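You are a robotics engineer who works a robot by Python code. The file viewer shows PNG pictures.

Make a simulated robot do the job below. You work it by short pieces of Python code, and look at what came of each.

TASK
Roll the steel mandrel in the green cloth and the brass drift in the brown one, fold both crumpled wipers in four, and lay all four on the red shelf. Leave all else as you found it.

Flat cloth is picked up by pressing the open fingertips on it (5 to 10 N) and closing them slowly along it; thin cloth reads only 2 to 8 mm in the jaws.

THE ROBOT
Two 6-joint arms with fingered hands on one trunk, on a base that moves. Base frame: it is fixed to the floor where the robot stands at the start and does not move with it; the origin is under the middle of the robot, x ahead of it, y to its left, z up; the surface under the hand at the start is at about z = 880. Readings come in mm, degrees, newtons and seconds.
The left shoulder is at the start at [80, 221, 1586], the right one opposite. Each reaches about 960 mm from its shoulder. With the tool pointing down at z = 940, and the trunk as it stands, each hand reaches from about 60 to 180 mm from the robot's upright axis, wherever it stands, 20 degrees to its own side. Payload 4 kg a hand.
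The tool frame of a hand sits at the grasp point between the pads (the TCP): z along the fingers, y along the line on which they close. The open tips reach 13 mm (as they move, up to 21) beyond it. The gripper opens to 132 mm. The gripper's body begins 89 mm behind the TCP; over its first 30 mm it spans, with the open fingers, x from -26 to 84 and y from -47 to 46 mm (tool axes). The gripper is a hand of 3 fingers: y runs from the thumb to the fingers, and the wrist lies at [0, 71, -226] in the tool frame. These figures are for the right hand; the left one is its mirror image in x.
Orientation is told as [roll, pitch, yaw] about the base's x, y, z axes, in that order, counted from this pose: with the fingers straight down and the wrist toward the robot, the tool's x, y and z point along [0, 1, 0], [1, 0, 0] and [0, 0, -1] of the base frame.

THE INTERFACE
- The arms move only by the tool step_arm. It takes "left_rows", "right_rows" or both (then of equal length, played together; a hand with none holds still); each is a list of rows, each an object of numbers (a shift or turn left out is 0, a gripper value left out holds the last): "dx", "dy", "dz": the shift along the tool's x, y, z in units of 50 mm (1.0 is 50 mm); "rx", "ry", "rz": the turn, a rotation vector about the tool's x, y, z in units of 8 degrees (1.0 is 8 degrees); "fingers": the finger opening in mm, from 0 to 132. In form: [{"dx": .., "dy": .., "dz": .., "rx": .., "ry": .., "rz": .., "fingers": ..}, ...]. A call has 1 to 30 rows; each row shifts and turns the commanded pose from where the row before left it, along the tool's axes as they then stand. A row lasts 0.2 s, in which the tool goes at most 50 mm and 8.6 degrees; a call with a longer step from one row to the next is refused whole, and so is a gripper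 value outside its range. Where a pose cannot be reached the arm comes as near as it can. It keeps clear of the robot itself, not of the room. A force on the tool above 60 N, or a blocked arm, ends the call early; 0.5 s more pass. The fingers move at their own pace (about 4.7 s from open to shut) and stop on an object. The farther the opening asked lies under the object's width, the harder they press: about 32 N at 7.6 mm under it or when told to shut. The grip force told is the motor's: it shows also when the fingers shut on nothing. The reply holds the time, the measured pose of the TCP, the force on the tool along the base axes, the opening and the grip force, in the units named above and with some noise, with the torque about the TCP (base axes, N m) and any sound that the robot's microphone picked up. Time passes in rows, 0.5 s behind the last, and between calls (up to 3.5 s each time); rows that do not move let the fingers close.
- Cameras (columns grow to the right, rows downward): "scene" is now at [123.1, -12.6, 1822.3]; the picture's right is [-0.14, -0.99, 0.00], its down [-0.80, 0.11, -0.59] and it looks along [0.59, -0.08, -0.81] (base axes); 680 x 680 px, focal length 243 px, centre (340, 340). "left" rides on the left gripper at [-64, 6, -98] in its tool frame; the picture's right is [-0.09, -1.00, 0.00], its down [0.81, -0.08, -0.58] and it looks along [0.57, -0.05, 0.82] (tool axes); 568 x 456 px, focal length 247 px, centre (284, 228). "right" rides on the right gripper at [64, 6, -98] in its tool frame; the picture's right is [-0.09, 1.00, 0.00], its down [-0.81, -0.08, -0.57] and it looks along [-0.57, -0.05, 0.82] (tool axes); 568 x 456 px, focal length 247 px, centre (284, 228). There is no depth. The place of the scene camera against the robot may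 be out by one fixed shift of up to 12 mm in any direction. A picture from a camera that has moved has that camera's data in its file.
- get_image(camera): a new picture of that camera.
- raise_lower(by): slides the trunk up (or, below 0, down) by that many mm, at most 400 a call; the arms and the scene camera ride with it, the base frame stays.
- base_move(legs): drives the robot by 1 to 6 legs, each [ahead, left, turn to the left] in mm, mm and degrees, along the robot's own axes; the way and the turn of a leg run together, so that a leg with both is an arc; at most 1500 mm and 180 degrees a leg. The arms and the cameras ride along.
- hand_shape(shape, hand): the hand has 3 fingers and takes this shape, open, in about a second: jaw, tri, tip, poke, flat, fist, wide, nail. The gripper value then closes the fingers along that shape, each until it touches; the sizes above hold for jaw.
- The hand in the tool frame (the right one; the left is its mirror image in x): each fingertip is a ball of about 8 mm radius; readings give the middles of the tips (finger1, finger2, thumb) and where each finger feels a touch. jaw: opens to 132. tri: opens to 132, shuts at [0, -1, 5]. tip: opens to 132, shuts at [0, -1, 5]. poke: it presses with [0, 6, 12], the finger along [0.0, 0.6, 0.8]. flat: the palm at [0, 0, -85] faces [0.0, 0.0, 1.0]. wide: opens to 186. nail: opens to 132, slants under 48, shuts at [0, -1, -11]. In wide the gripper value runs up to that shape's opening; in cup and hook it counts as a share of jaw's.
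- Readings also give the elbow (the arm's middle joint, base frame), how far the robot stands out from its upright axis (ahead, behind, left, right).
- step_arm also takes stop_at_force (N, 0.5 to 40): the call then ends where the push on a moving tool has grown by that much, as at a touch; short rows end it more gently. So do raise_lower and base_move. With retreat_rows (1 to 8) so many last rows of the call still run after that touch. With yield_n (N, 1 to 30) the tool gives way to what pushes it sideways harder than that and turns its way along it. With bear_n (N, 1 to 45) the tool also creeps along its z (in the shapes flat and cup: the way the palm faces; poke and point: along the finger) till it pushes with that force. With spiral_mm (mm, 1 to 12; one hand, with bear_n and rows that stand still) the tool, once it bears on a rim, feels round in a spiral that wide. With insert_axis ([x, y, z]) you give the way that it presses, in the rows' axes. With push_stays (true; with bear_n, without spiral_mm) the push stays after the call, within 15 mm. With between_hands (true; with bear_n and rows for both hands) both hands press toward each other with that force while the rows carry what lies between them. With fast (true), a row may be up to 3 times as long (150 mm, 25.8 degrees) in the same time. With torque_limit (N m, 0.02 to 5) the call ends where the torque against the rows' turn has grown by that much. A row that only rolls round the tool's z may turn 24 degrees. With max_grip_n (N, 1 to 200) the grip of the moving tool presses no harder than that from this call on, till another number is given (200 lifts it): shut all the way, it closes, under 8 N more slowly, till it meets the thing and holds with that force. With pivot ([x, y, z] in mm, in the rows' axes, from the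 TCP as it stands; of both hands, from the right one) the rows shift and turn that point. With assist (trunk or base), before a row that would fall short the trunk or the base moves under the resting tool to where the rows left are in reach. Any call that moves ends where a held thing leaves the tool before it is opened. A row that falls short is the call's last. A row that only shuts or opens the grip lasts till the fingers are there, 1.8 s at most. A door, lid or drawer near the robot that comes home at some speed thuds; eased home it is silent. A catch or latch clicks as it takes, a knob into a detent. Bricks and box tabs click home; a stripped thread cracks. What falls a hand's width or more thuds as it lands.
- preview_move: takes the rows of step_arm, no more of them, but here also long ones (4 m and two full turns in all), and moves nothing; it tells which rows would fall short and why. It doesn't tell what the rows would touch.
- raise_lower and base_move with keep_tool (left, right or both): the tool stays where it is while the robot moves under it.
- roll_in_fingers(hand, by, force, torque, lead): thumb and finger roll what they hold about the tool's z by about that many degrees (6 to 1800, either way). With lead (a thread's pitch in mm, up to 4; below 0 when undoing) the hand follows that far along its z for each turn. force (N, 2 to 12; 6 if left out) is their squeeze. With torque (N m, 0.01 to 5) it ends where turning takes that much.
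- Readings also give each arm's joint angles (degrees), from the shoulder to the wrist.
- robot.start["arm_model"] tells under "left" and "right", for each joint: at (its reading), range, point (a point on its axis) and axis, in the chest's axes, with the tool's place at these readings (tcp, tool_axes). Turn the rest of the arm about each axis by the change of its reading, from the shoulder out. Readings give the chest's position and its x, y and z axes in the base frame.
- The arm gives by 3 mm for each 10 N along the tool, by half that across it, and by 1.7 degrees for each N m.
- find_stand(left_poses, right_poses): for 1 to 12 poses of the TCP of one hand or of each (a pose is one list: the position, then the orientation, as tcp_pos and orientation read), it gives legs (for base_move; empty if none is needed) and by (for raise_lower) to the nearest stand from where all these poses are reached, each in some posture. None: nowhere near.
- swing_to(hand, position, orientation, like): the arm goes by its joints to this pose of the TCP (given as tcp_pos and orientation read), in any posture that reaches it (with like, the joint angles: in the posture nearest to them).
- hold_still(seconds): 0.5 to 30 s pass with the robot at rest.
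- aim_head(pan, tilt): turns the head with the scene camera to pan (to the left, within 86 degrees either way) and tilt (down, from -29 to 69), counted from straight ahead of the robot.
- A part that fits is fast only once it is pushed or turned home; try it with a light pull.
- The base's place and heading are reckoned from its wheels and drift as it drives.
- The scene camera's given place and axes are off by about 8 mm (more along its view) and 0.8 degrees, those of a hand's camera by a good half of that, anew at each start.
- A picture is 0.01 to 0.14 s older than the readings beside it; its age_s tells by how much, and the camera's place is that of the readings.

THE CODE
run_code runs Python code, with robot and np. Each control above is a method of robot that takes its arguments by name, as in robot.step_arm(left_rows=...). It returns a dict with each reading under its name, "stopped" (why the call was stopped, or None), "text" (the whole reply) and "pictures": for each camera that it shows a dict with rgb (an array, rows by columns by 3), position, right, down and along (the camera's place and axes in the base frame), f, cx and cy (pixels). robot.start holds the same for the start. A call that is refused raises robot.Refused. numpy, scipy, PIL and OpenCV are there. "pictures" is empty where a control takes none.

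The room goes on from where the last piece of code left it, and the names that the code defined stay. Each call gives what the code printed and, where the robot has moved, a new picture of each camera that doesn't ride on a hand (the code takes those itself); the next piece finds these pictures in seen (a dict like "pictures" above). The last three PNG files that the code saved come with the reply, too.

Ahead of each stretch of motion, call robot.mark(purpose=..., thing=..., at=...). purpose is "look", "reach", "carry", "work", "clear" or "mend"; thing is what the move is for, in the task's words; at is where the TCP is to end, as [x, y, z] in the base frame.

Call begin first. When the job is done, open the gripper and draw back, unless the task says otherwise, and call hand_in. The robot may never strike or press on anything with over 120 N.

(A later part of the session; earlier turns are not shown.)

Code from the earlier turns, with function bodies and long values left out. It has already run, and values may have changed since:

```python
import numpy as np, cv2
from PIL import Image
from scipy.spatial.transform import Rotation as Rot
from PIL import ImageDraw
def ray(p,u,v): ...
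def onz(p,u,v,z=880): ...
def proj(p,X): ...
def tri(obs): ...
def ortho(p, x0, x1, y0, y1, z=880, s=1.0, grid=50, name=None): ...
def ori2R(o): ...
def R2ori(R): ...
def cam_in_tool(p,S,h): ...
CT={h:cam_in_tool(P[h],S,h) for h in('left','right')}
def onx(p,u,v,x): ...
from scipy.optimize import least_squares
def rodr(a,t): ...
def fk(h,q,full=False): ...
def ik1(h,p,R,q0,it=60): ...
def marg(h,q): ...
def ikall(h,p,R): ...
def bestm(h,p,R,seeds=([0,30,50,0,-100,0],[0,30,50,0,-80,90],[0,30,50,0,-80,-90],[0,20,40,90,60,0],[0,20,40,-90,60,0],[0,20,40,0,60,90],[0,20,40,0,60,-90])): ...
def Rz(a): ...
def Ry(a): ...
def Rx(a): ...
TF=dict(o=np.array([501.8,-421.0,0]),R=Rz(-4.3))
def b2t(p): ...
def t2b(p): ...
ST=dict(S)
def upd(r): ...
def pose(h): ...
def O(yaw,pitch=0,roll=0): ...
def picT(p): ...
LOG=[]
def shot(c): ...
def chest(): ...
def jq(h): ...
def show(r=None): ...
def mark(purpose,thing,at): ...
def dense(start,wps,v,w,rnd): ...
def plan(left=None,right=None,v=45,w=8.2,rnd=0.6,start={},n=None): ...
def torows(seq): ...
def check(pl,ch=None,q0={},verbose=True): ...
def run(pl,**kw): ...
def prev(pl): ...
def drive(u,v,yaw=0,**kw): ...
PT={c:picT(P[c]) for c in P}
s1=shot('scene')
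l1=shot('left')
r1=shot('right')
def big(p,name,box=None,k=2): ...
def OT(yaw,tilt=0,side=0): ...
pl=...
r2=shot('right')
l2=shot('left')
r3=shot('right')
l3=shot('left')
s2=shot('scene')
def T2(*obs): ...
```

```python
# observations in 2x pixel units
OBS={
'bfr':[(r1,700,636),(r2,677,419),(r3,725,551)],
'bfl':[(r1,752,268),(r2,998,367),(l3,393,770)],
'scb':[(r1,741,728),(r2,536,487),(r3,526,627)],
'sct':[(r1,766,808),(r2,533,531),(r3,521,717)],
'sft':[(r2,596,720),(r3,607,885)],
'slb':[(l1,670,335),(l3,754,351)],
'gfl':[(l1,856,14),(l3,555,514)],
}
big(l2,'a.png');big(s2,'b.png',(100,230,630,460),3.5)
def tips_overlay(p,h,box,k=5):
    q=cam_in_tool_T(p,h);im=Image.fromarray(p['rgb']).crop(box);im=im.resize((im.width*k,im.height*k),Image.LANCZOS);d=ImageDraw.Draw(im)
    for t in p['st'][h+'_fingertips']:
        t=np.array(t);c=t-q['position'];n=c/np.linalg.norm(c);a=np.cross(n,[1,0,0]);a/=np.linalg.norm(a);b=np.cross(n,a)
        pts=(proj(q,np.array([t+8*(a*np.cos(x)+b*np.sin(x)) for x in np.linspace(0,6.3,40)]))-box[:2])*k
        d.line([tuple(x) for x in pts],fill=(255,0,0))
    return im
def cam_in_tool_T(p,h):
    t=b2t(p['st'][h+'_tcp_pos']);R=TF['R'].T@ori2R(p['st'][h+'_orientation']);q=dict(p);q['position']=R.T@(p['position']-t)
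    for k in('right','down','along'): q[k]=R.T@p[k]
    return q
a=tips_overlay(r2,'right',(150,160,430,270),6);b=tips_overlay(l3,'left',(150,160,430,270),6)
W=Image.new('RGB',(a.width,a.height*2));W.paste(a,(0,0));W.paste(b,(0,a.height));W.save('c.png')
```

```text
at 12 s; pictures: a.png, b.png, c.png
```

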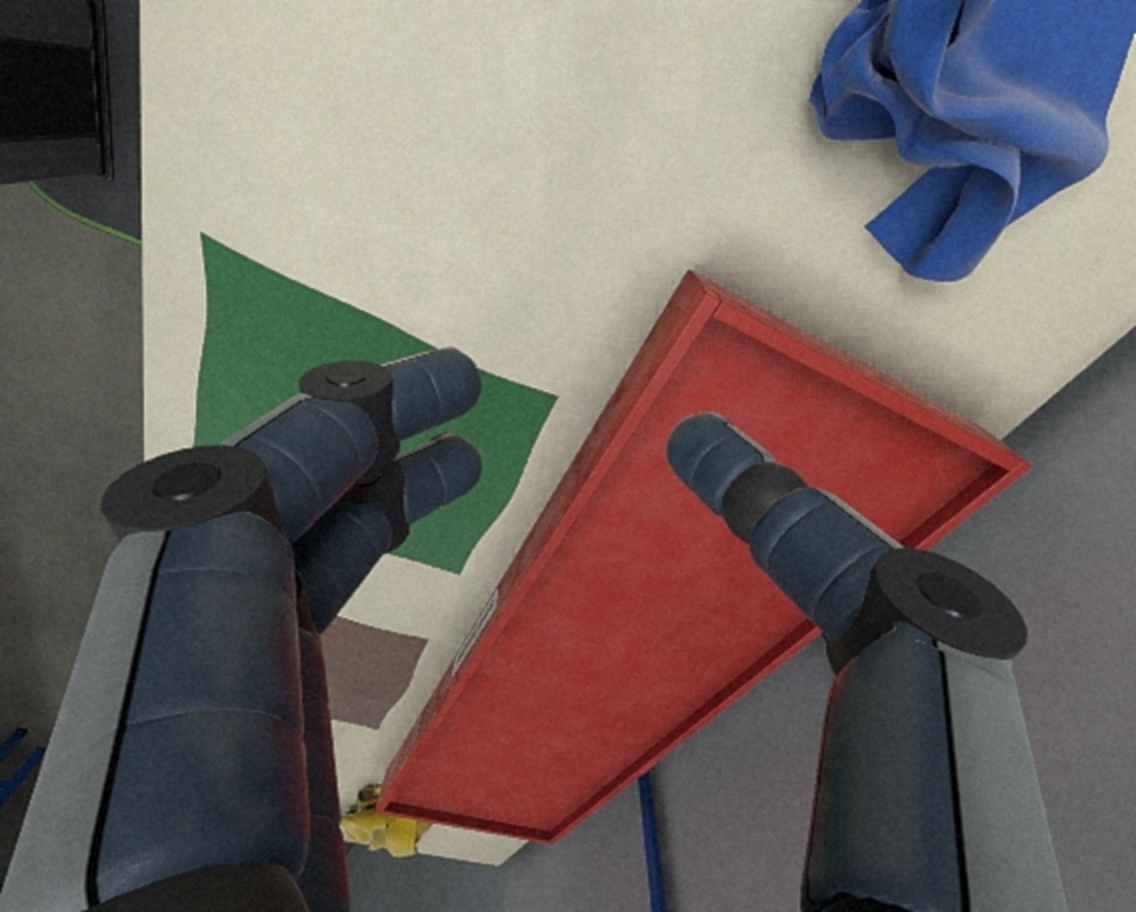

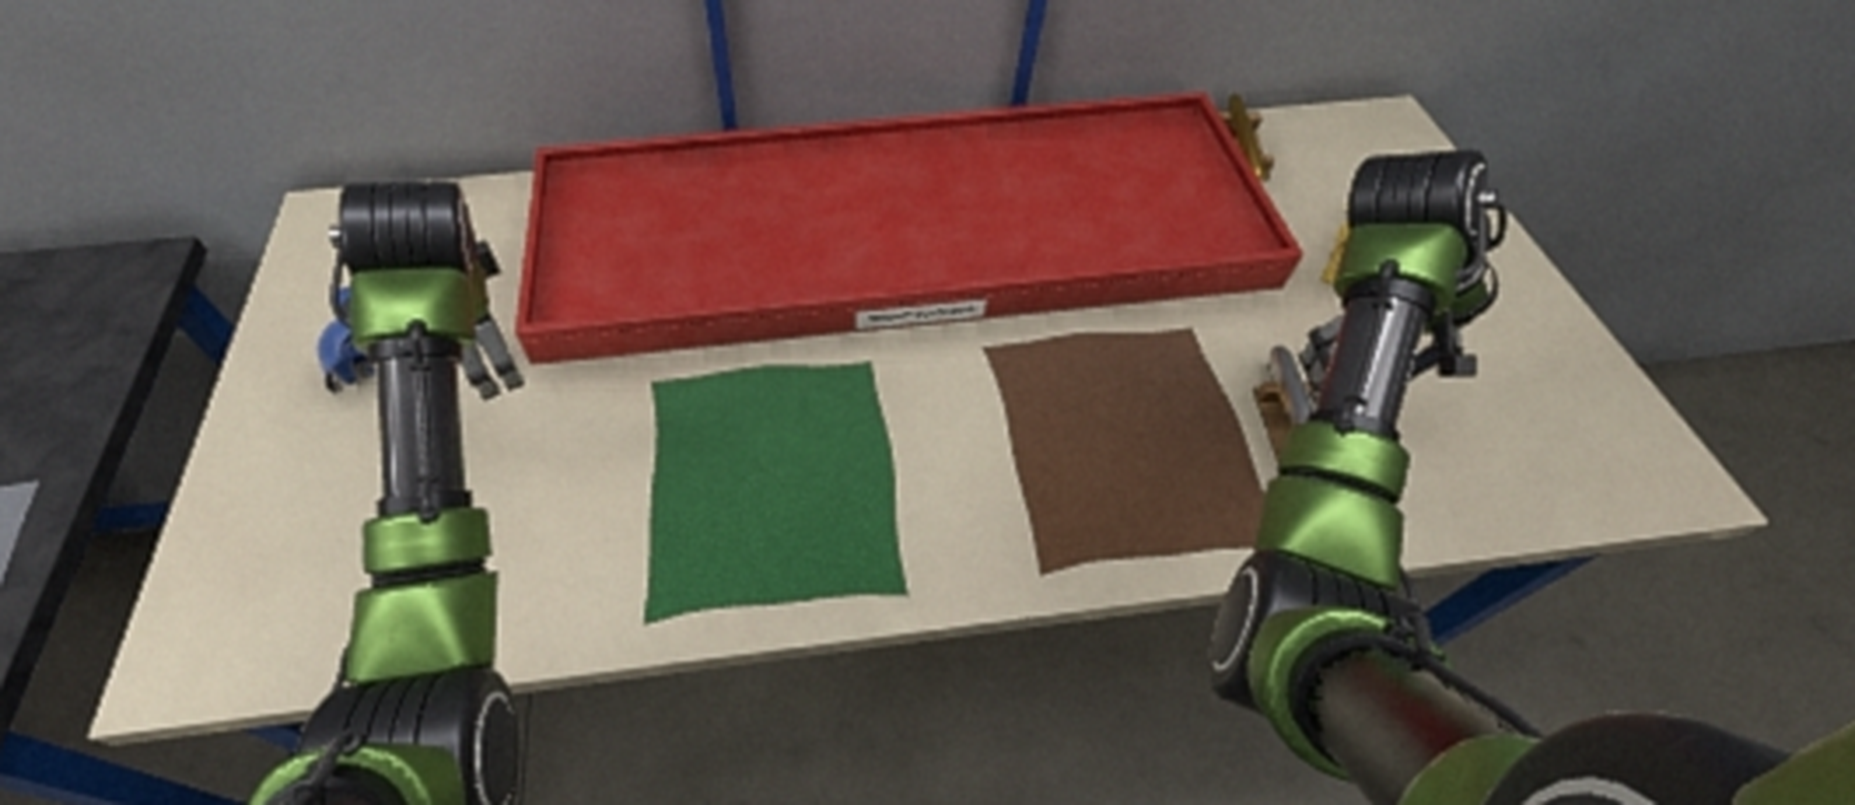

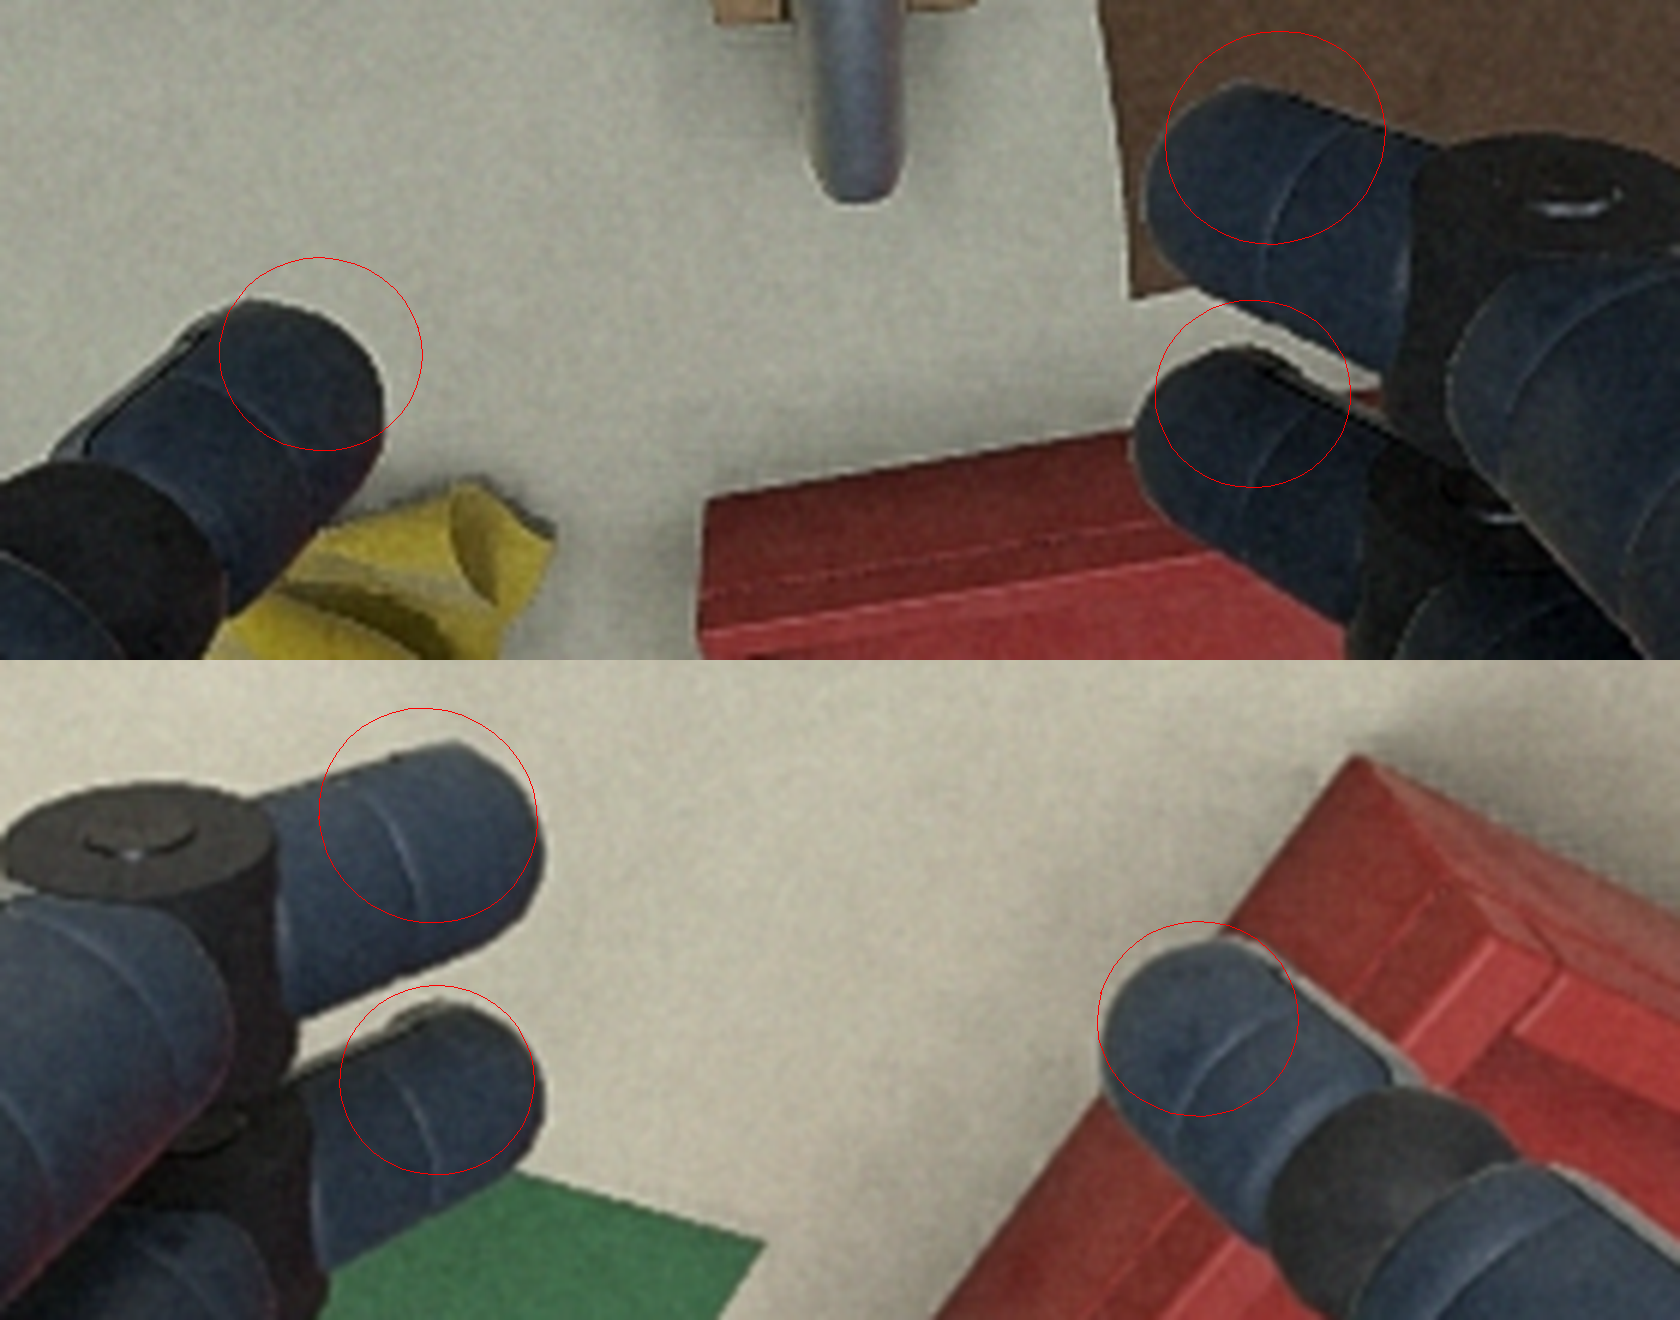

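```python
def h2(p,u,v): return (p,u/2,v/2)
def sc2(u,v): return (s2,100+u/3.5,230+v/3.5)
def sc0(u,v): return (PT['scene'],u/4,230+v/4)
L0=PT['left'];Rr0=PT['right'];L0['cam']='left';Rr0['cam']='right';PT['scene']['cam']='scene'
for k in PT: PT[k]['stand']=0
FE={
'bfr':[h2(r1,700,636),h2(r2,677,419),h2(r3,725,551),h2(l2,378,730),sc2(1192,330),sc0(1227,405)],
'bfl':[h2(r1,752,268),h2(r2,998,367),h2(l3,393,770),h2(l2,429,638),sc2(984,348),h2(L0,485,343)],
'bnl':[h2(r1,95,304),sc2(1041,575),sc0(973,628)],
'bnr':[h2(r1,307,650),sc0(1215,617)],
'scb':[h2(r1,741,728),h2(r2,536,487),h2(r3,526,627),sc2(1284,288),sc0(1333,367)],
'slb':[h2(l1,670,335),h2(l3,754,351),h2(l2,692,269),sc2(529,364),sc0(585,407),h2(L0,436,690)],
'gfl':[h2(l1,856,14),h2(l3,555,514),h2(l2,558,397),sc2(652,382),sc0(690,431),h2(L0,465,650)],
'gfr':[h2(l3,430,708),h2(l2,460,574),sc2(871,362),h2(L0,479,487)],
'gnl':[h2(l3,2,298),h2(l2,201,232),sc2(644,623),sc0(593,654),h2(L0,694,801)],
'gnr':[h2(l3,48,613),sc2(907,595),h2(L0,813,671)],
'tfr':[h2(r1,426,876),sc2(1766,519),h2(Rr0,393,553)],
'tbr':[h2(r2,345,716),h2(l2,499,866),sc2(1410,95),sc0(1563,176)],
'tbl':[h2(l1,336,538),sc2(287,192),sc0(424,229)],
'tfl':[sc2(89,738),sc0(72,722)],
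'Xsct':[h2(r1,766,808),h2(r2,533,531),h2(r3,521,717),sc2(1301,252)],
'Xsft':[h2(r2,596,720),h2(r3,607,885),h2(l2,553,843),sc2(1204,92)],
'Xslt':[h2(l1,628,370),h2(l3,808,408),h2(l2,715,294),sc2(516,329)],
'Xsflt':[h2(l1,214,236),h2(l2,1031,466),sc2(536,148)],
}
def corr(p,c,base=None):
    q=dict(p);M=np.array([p['right'],p['down'],p['along']]).T;U,_,Vt=np.linalg.svd(M);M=U@Vt
    pos=p['position']+M@c[:3];M=M@Rot.from_rotvec(np.radians(c[3:6])).as_matrix()
    if base is not None:
        Q=Rz(base[2]);cc=np.array([0,500,0]);pos=Q@(pos-cc)+cc+[base[0],base[1],0];M=Q@M
    q['position']=pos;q['right'],q['down'],q['along']=M.T;return q
names=list(FE);TIP={'right':(r2,(-4.7,7.5)),'left':(l3,(1.3,3.7))}
def unpack(x): return dict(left=x[0:6],right=x[6:12],scene=x[12:18]),x[18:21],x[21],x[22:].reshape(-1,3)
def resid(x):
    C,b,zt,X=unpack(x);r=[]
    for i,n in enumerate(names):
        for p,u,v in FE[n]:
            r+=list((proj(corr(p,C[p['cam']],b if p.get('stand')==0 else None),X[i])-[u,v])/0.6)
        if n[0]!='X': r.append((X[i][2]-zt-(1 if n[0] in'bg' else 0))/0.5)
    for h,(p,d) in TIP.items():
        q=cam_in_tool_T(p,h);t=np.array(p['st'][h+'_fingertips'])
        r+=list(((proj(corr(q,C[h]),t)-proj(q,t)).mean(0)-d)/1.5)
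        r+=list(C[h][:3]/3)+list(C[h][3:]/.4)
    r+=list(C['scene'][:3]/10)+list(C['scene'][3:]/.7)+list(b/[15,15,1])
    return np.array(r)
x0=np.r_[np.zeros(21),880,np.concatenate([onz(*FE[n][0],945 if n[0]=='X' else 880) for n in names])]
sol=least_squares(resid,x0,loss='soft_l1');CAL,b0,ZT,XF=unpack(sol.x)
np.set_printoptions(precision=2)
print(CAL,b0,ZT,'rms',np.sqrt(np.mean(sol.fun**2)))
for i,n in enumerate(names): print(n,XF[i],[np.round(proj(corr(p,CAL[p['cam']],b0 if p.get('stand')==0 else None),XF[i])-[u,v],1).tolist() for p,u,v in FE[n]])
```

```text
{'left': array([-3.12, -1.35,  2.48,  0.35,  0.17, -0.21]), 'right': array([ 2.  , -3.32,  7.45,  0.26,  0.4 ,  0.25]), 'scene': array([ 1.9 ,  2.15, 21.28, -0.91, -0.06,  0.11])} [-2.01 -7.63 -0.13] 879.1425996788158 rms 0.7214002691734056
bfr [321.92 479.15 880.05] [[-0.2, 0.3], [-0.1, 0.2], [0.3, -0.2], [0.1, -0.3], [0.0, -0.9], [0.2, -0.6]]
bfl [325.95 730.24 879.97] [[-0.1, 0.2], [0.4, -0.0], [0.7, 0.1], [-0.1, 0.5], [-0.5, -0.4], [0.2, -0.1]]
bnl [ 45.85 738.7  880.13] [[0.0, 0.1], [-0.3, -0.2], [-0.3, 0.5]]
bnr [ 41.6  489.33 880.22] [[0.0, -0.1], [0.2, 0.2]]
scb [367.01 347.63 879.5 ] [[0.4, -0.5], [-0.2, -0.3], [-0.2, -0.1], [-0.6, -0.1], [0.5, 0.3]]
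slb [ 370.44 1246.    879.14] [[-0.5, 0.1], [-0.0, -0.4], [-0.8, 0.1], [0.6, 0.1], [0.5, 0.1], [-0.7, 0.2]]
gfl [ 328.05 1109.26  880.06] [[1.3, 0.1], [0.5, 0.0], [0.5, -0.1], [-0.1, -0.4], [0.5, -0.5], [-0.9, 0.0]]
gfr [323.17 860.34 880.  ] [[-0.3, -0.2], [0.0, 0.2], [0.1, -0.4], [-0.3, 0.2]]
gnl [  46.15 1117.95  879.9 ] [[0.0, 0.2], [0.1, 0.1], [-0.1, 0.5], [-0.3, 0.1], [-0.2, 1.8]]
gnr [ 41.83 868.6  880.47] [[0.6, -0.4], [0.3, 0.0], [0.3, 0.2]]
tfr [  5.64   1.08 879.14] [[-0.3, 0.2], [-0.0, 0.3], [0.2, -0.0]]
tbr [702.99  -2.34 879.18] [[-0.1, 0.0], [0.1, -0.1], [-0.1, 0.1], [0.1, 0.1]]
tbl [ 708.88 1594.25  879.18] [[0.2, -0.3], [-0.3, -0.1], [-0.1, -0.2]]
tfl [   9.67 1594.81  879.15] [[-0.0, -0.2], [0.0, 0.3]]
Xsct [367.05 348.46 939.29] [[-0.3, -0.4], [0.3, 0.5], [-0.1, 0.1], [0.6, 0.2]]
Xsft [673.6  348.93 938.35] [[0.4, -0.0], [-0.4, 0.1], [-0.0, -0.0], [-0.4, 0.2]]
Xslt [ 373.58 1247.47  936.11] [[-2.2, -0.1], [-0.2, 0.1], [-0.5, -0.7], [-0.5, 0.5]]
Xsflt [ 677.12 1244.52  938.83] [[-0.3, 0.0], [-0.1, -0.4], [0.3, 0.1]]
at 12 s; pictures: none, as the robot has not moved
```

```python
def fix(p): 
    q=corr(p,CAL[p['cam']]);return q
def shot(c):
    r=robot.get_image(camera=c);upd(r);q=picT(r['pictures'][c]);q['cam']=c;q['st']=dict(ST);q=fix(q);LOG.append(q);return q
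RAW=dict(r1=r1,r2=r2,r3=r3,l1=l1,l2=l2,l3=l3,s1=s1,s2=s2)
r1,r2,r3,l1,l2,l3,s1,s2=[fix(RAW[k]) for k in['r1','r2','r3','l1','l2','l3','s1','s2']]
np.set_printoptions(precision=1)
print('mandrel far',T2((r1,617,726),(r2,586,377),(r3,599,517)))
print('mandrel near',T2((r1,355,722),(r2,569,50)))
# cylinder fit from silhouette points
sil=[(r1,420,742),(r1,590,744),(r1,400,703),(r1,590,707),(r2,546,70),(r2,593,70),(r2,552,170),(r2,597,170),(r2,567,340),(r2,602,340),(r3,530,30),(r3,621,30),(r3,543,190),(r3,623,190),(r3,560,400),(r3,625,400),(r3,568,480),(r3,625,480)]
def cylfit(sil,x0,axis=0):
    def f(x):
        if axis==0: c=np.array([x0[4],x[0],x[1]]);a=np.array([np.cos(np.radians(x[2])),np.sin(np.radians(x[2])),0])
        else: c=np.array([x[0],x0[4],x[1]]);a=np.array([-np.sin(np.radians(x[2])),np.cos(np.radians(x[2])),0])
        r=[]
        for p,u,v in sil:
            n=np.cross(a,ray(p,u/2,v/2));n/=np.linalg.norm(n);r.append(abs((c-p['position'])@n)-x[3])
        return r
    s=least_squares(f,x0[:4]);return s.x,np.round(s.fun,1)
print(cylfit(sil,[420,910,-7,13,160]))
for z in(905,909):print([onz(p,u/2,v/2,z) for p,u,v in[(r1,355,722),(r1,617,726)]])
print('posts',T2((r2,535,164),(r3,512,205)),T2((r2,611,156),(r3,648,192)),T2((r2,549,318),(r3,541,437)))
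print('drift near',T2((r2,544,626),(r3,539,780)),'far',T2((r2,546,709),(r3,541,855)))
for p,h,L in[(r2,'right',[('f1 dist',822,382,22),('f1 mid',978,503,24),('th mid',130,622,12)]),(r1,'right',[('f1 dist',945,382,22),('f1 mid',1018,508,24),('th mid',128,620,12)]),(l3,'left',[('f1 dist',345,378,-22),('f1 mid',187,484,-24),('th mid',950,596,-12)])]:
    print(p['st'][h+'_opening'],[(nm,onx(cam_in_tool_T(p,h),u/2,v/2,x)) for nm,u,v,x in L])
```

```text
mandrel far (array([258.1, 413.1, 905.3]), np.float64(1.2))
mandrel near (array([ 71.2, 438.4, 907.3]), np.float64(2.2))
(array([425.9, 906. ,  -7.4,  12.5]), array([-0. , -0.6, -0.1, -0.4, -0.5, -0.1,  0.5,  0.3, -0.8, -0.1, -0.2,
       -0.1,  0.2,  0.1,  0.8,  0.4,  0.5,  0.2]))
[array([ 67.2, 434.6, 905. ]), array([259.7, 410.6, 905. ])]
[array([ 71.2, 442.2, 909. ]), array([259.5, 418.7, 909. ])]
posts (array([117.8, 408.9, 913.3]), np.float64(0.3)) (array([123.3, 451.6, 906.7]), np.float64(0.4)) (array([208.2, 396.4, 904.3]), np.float64(0.1))
drift near (array([539.2, 316.3, 901.1]), np.float64(0.1)) far (array([700.3, 280.8, 903.8]), np.float64(0.3))
59.8 [('f1 dist', array([ 22. ,  46.8, -18.3])), ('f1 mid', array([ 24. ,  48.7, -51.2])), ('th mid', array([ 12. , -54.1, -49.4]))]
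132.0 [('f1 dist', array([ 22. ,  65.5, -20. ])), ('f1 mid', array([ 24. ,  53. , -51.4])), ('th mid', array([ 12. , -56. , -48.2]))]
44.9 [('f1 dist', array([-22. ,  44.2, -17.2])), ('f1 mid', array([-24. ,  49.7, -49.9])), ('th mid', array([-12. , -50.2, -48.1]))]
at 12 s; pictures: none, as the robot has not moved
```

```python
g=[164.5,425.3,907]
pl=plan(right=[([164.5,425.3,950],OT(82.6),50),(g,None,42,25)],v=35)
check(pl)
mark('reach','steel mandrel',g)
run(pl)
def grip(**kw):
    ex={k:v for k,v in kw.items() if k not in('left','right')}
    r=robot.step_arm(**{h+'_rows':[{'fingers':kw[h]}] for h in('left','right') if h in kw},**ex);show(r);return r
r=grip(right=12)
print(r['text'])
r4=shot('right');big(r4,'a.png')
```

```text
right rows 7 err 0.0 margin 23.8 jump 3 qend [  30   27   70  -37  -82 -112] wrist [ 174.  495. 1128.]
t 14.1 stopped: None
left [ 279.  1236.5 1010.1] [   0.1    0.  -159.9] open 44.9 grip 0.0 F [0.4, -0.6, 0.8] q [   0   25   92  -13  -79 -162]
right [164.1 424.7 906.5] [ 0.2  0.1 82.9] open 41.5 grip 0.1 F [0.2, 0.2, 0.2] q [  30   26   73  -37  -83 -113]
chest [-380.6  985.8 1436.5] 0.6
t 16.1 stopped: None
left [ 279.4 1235.9 1010.1] [   0.1    0.  -159.9] open 44.9 grip 0.1 F [0.1, -0.5, 0.8] q [   0   25   92  -12  -79 -162]
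right [164.8 425.  906. ] [ 0.2  0.1 82.9] open 23.9 grip 32.1 F [0.2, -0.1, -1.9] q [  30   26   73  -37  -83 -113]
chest [-379.5  984.8 1436.4] 0.6
clock: 16.1
left_tcp_pos: [873.1, 790.5, 1010.1]
left_orientation: [0.1, 0.0, -164.2]
left_wrist_force: [0.1, -0.5, 0.8]
left_mean force: [0.13, -0.58, 0.79]
left_torque: [0.11, 0.02, 0.02]
left_opening: 44.9
left_grasp_force: 0.1
left_shape: jaw
left_fingertips: [[-12.3, 30.2, 5.0], [11.9, 30.6, 4.4], [-0.1, -31.7, 4.5]]
left_joint angles: [-0.1, 25.4, 0.0, 92.1, -12.5, -79.2, -162.3]
left_elbow: [480.0, 794.0, 1114.0]
right_tcp_pos: [698.0, -9.6, 906.0]
right_orientation: [0.2, 0.1, 78.6]
right_wrist_force: [0.2, -0.1, -1.9]
right_mean force: [-0.18, -0.15, -0.08]
right_torque: [0.01, 0.02, -0.01]
right_opening: 23.9
right_grasp_force: 32.1
right_shape: jaw
right_fingertips: [[12.1, 17.5, 3.8], [-10.6, 17.9, 4.2], [-0.2, -16.3, 2.2]]
right_touch: [[11.6, 14.1, 2.8], [-11.4, 12.7, 2.8], [-0.9, -10.9, -0.3]]
right_joint angles: [30.4, 26.3, 0.0, 72.9, -36.8, -82.9, -113.3]
right_elbow: [424.0, 254.0, 1117.0]
right joints allow a turn about the tool's z of: [70.0, -50.0]
trunk travel left (down, up): [-689.0, 151.0]
robot x, y, heading: [190.8, 595.2, -3.4]
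stands out: [740.0, 290.0, 330.0, 630.0]
chest position: [197.2, 589.5, 1436.4]
chest axes: [[0.998, -0.0637, -0.0038], [0.0637, 0.998, 0.0015], [0.0037, -0.0017, 1.0]]
head pan, tilt: [-8.2, 53.4]
at 16 s; pictures: scene, a.png
```

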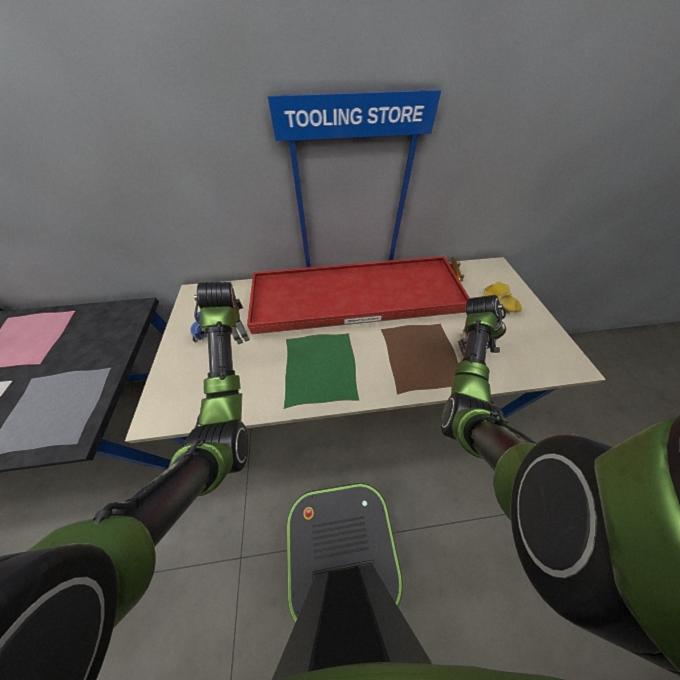

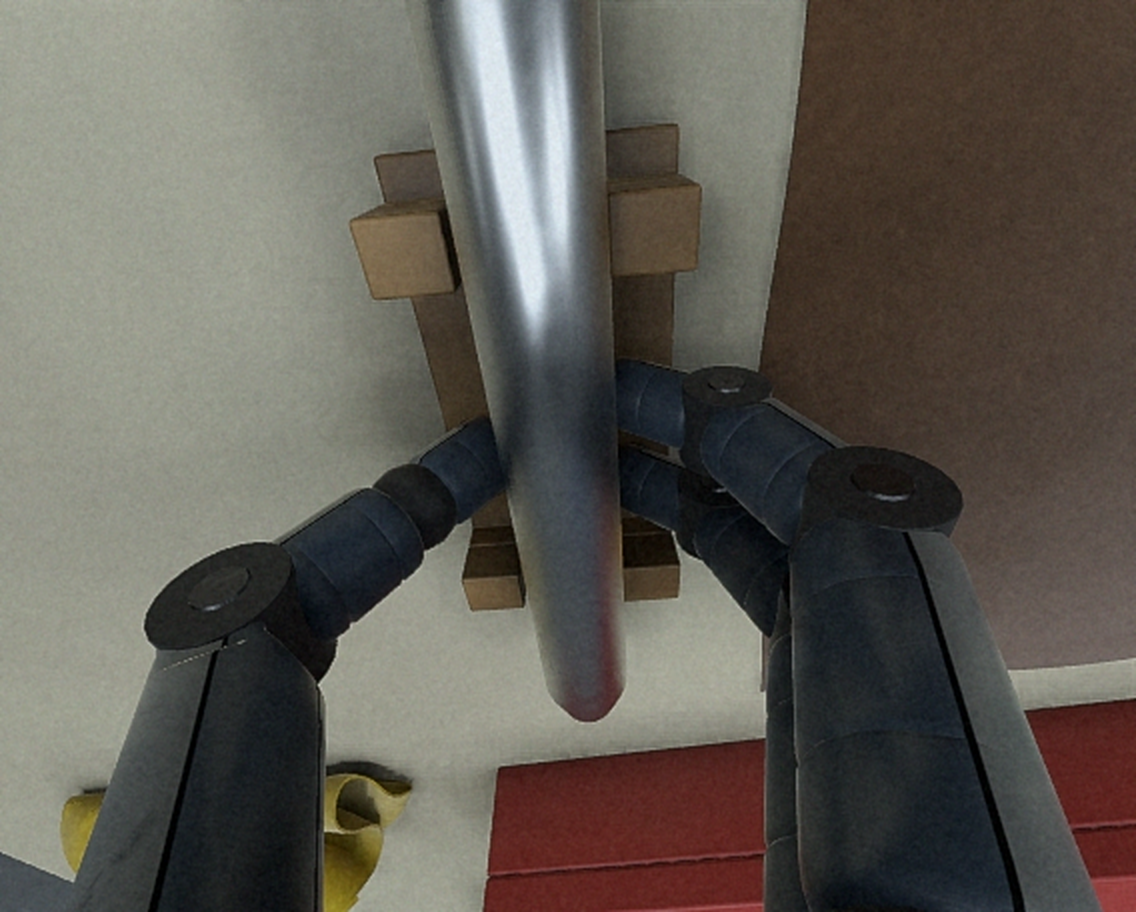

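```python
pl=plan(right=[([164.5,425.3,945],OT(82.9),None,18),([175,500,975],OT(95)),([221,940,955],OT(170)),([221,988,935],OT(178.5)),([221,988,904],None,None,20)],
        left=[([278,1236,1010],OT(-160)),([290,1165,985],OT(-168),34)],v=42)
check(pl)
mark('carry','steel mandrel',[221,988,894])
r=run(pl);print(ST.get('right_touch'),ST['right_fingertips'],ST['right_torque'])
r5=shot('right');l5=shot('left');big(r5,'a.png');big(l5,'b.png')
```

```text
left rows 21 err 0.0 margin 9.7 jump 2 qend [  -7   26   85  -12  -73 -162] wrist [ 221. 1150. 1206.]
right rows 21 err 0.0 margin 21.2 jump 6 qend [ -26   20   81  -19  -66 -150] wrist [ 150.  990. 1125.]
arm gap 177
t 21.6 stopped: None
left [ 289.4 1165.8  985.3] [  -0.3   -0.2 -167.8] open 34.6 grip 0.0 F [0.4, 0.0, 0.8] q [  -7   26   87  -12  -75 -162]
right [221.1 987.4 902.4] [  0.   -0.1 178.2] open 22.6 grip 32.1 F [0.6, -0.5, -7.7] q [ -26   19   83  -19  -67 -150]
chest [-379.6  987.3 1436.4] 0.6
[[11.9, 12.8, 2.6], [-11.1, 12.9, 3.9], [-0.3, -10.3, 1.6]] [[12.1, 17.5, 3.8], [-10.6, 17.9, 4.2], [-0.7, -16.4, 3.3]] [0.09, 0.08, 0.01]
at 22 s; pictures: scene, a.png, b.png
```

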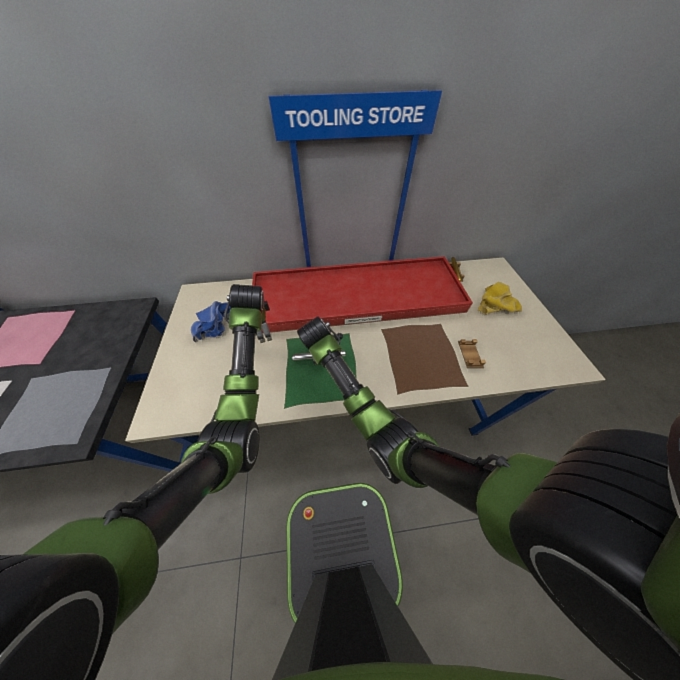

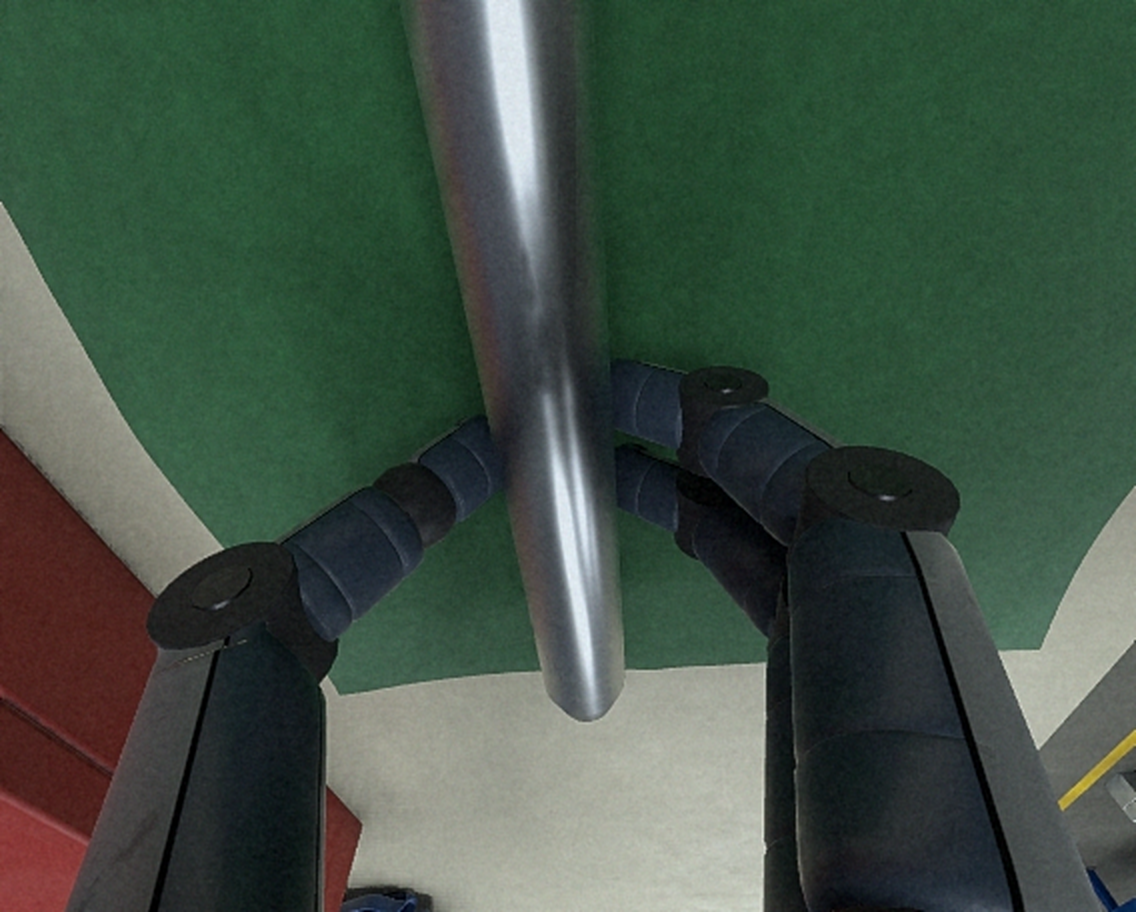

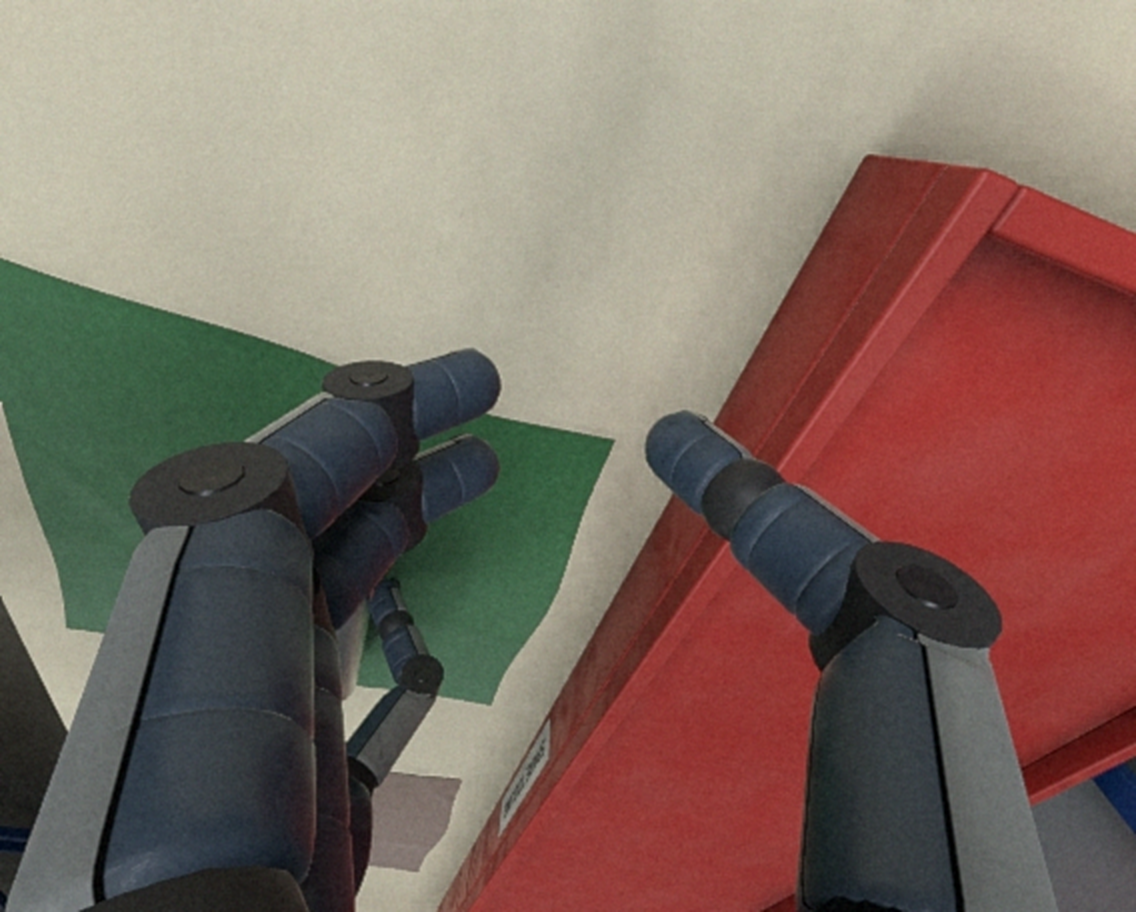

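```python
print([onz(r5,u/2,v/2,880) for u,v in[(339,694),(1040,649),(540,671),(0,203),(120,410)]], onz(r5,293,349,902))
r=robot.step_arm(right_rows=[{'dz':.06}]*2+[{'dz':.03}]*6,stop_at_force=6);show(r);print(ST.get('right_touch'),ST['right_fingertips'])
```

```text
[array([ 329.8, 1111.3,  880. ]), array([  49.5, 1118.9,  880. ]), array([ 244.5, 1106.5,  880. ]), array([327.6, 926.7, 880. ]), array([334. , 974.5, 880. ])] [ 225.2 1089.5  902. ]
t 23.7 stopped: stopped in row 8 (right hand): the force on the tool changed by as much as was asked; the commanded pose now lies on the row's line, as far along as the tool got
left [ 289.6 1166.1  985.2] [  -0.3   -0.2 -167.8] open 34.6 grip 0.1 F [-0.2, 0.0, 0.8] q [  -7   26   87  -12  -75 -162]
right [222.2 987.2 894. ] [  0.   -0.3 178.2] open 22.8 grip 31.7 F [0.3, -0.1, -4.2] q [ -26   19   82  -19  -66 -150]
chest [-379.7  987.6 1436.4] 0.6
[[11.7, 13.0, 2.8], [-11.4, 12.9, 3.3], [-0.5, -10.9, 0.7]] [[12.9, 18.1, 4.8], [-11.9, 18.2, 4.5], [-0.6, -15.7, 2.0]]
at 24 s; pictures: scene
```

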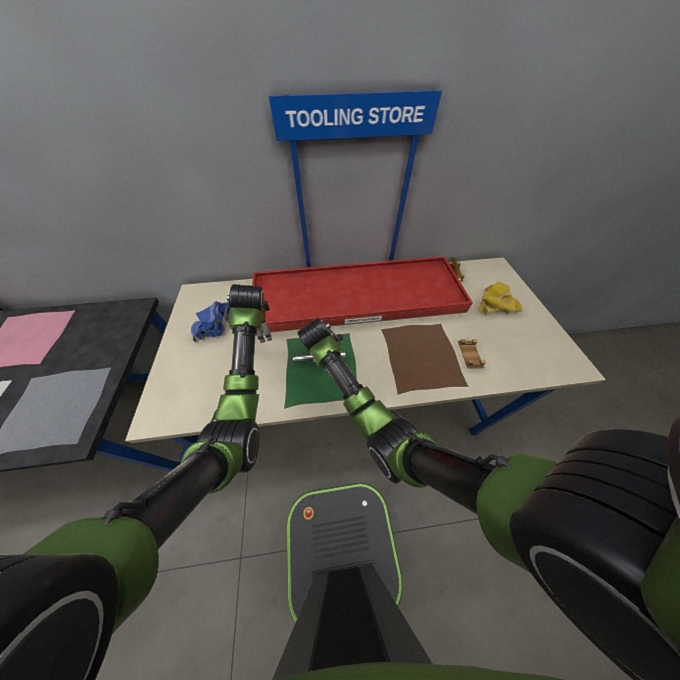

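```python
mark('clear','steel mandrel',[221,988,930])
r=robot.step_arm(right_rows=[{'fingers':23},{'fingers':27,'dz':-.02},{'fingers':31,'dz':-.02},{'fingers':36,'dz':-.02},{'fingers':40}]);show(r)
r6=shot('right');big(r6,'a.png');print(ST.get('right_touch'),ST['right_fingertips'])
```

```text
t 25.7 stopped: None
left [ 288.9 1165.9  985.5] [  -0.3   -0.2 -167.8] open 34.6 grip 0.1 F [-0.3, -0.1, 0.6] q [  -7   26   87  -12  -75 -162]
right [221.  987.4 895.9] [  0.   -0.1 178.2] open 39.1 grip 0.2 F [-0.2, 0.4, -0.4] q [ -26   19   82  -19  -66 -150]
chest [-380.6  987.4 1436.5] 0.6
[[11.7, 13.0, 2.8], [-11.4, 12.9, 3.3], [-0.5, -10.9, 0.7]] [[10.9, 28.0, 6.6], [-12.1, 27.7, 4.7], [-0.1, -28.6, 4.2]]
at 26 s; pictures: scene, a.png
```

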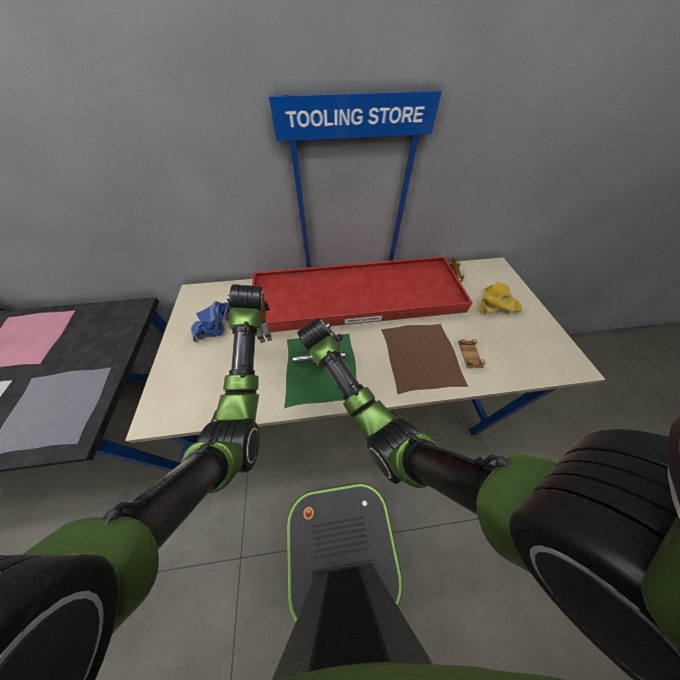

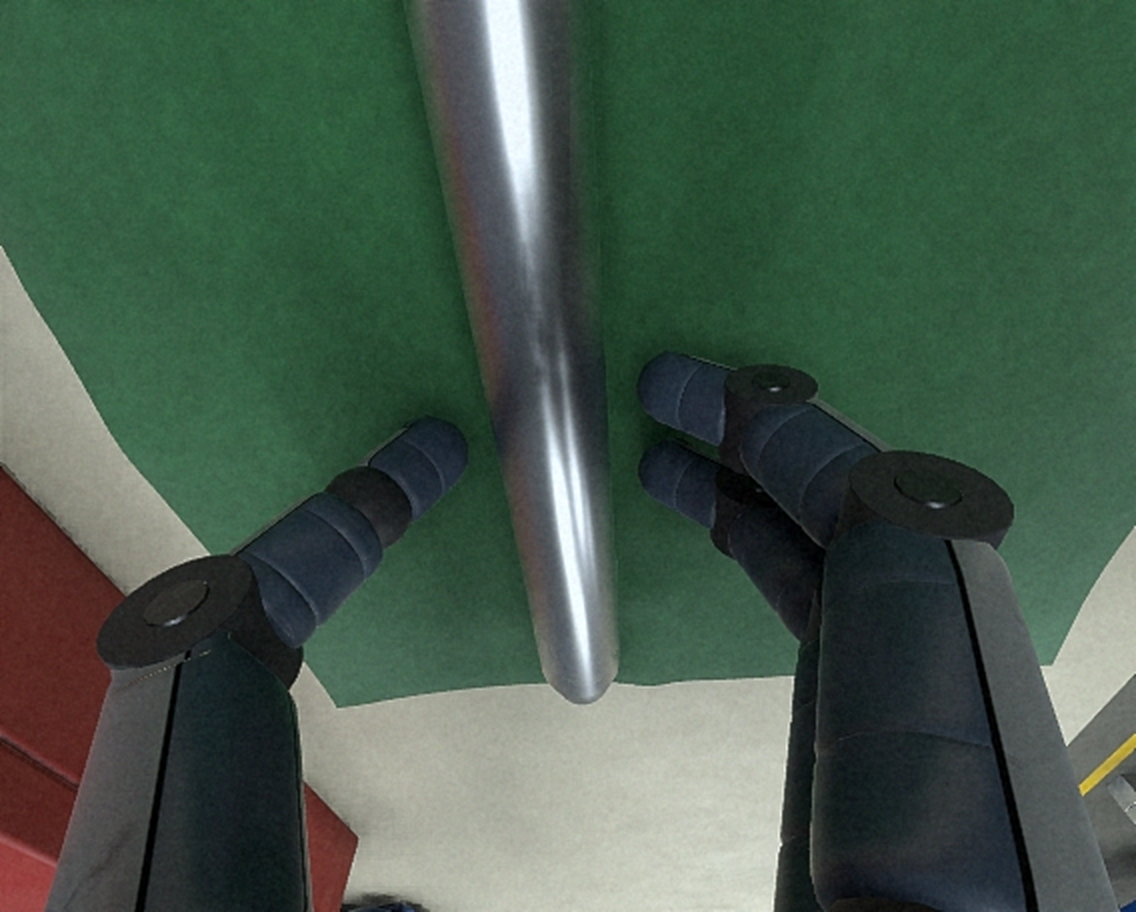

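```python
def upd(r):
    if 'left_tcp_pos' in r:
        for k in [k for k in ST if k.endswith('_touch') or k.endswith('mean force')]: ST.pop(k)
    ST.update({k:v for k,v in r.items() if k!='pictures'}); return r
pl=plan(right=[([221,987,938],OT(178),40,25),([290,900,935],OT(178),32),([294,896,899],None,32,25)],
        left=[([297,1085,945],OT(-179),32),([297.5,1080,899],OT(-181),32,25)],v=35)
check(pl)
mark('reach','green cloth',[295,896,893])
run(pl)
r7=shot('right');l7=shot('left');big(r7,'a.png');big(l7,'b.png')
```

```text
left rows 10 err 0.0 margin 6.8 jump 3 qend [ -14   27   68  -10  -57 -165] wrist [ 227. 1081. 1120.]
right rows 10 err 0.0 margin 10.4 jump 4 qend [ -13   26   71  -12  -58 -161] wrist [ 223.  899. 1120.]
arm gap 149
t 28.5 stopped: None
left [ 297.5 1079.4  898.9] [  0.1  -0.1 179. ] open 32.2 grip 0.2 F [0.2, -1.0, 0.9] q [ -14   27   71   -9  -59 -165]
right [294.9 896.7 899.7] [  0.    0.3 178.2] open 31.7 grip 0.0 F [0.0, 0.0, 0.3] q [ -14   25   73  -12  -60 -162]
chest [-380.3  986.8 1436.5] 0.6
at 29 s; pictures: scene, a.png, b.png
```

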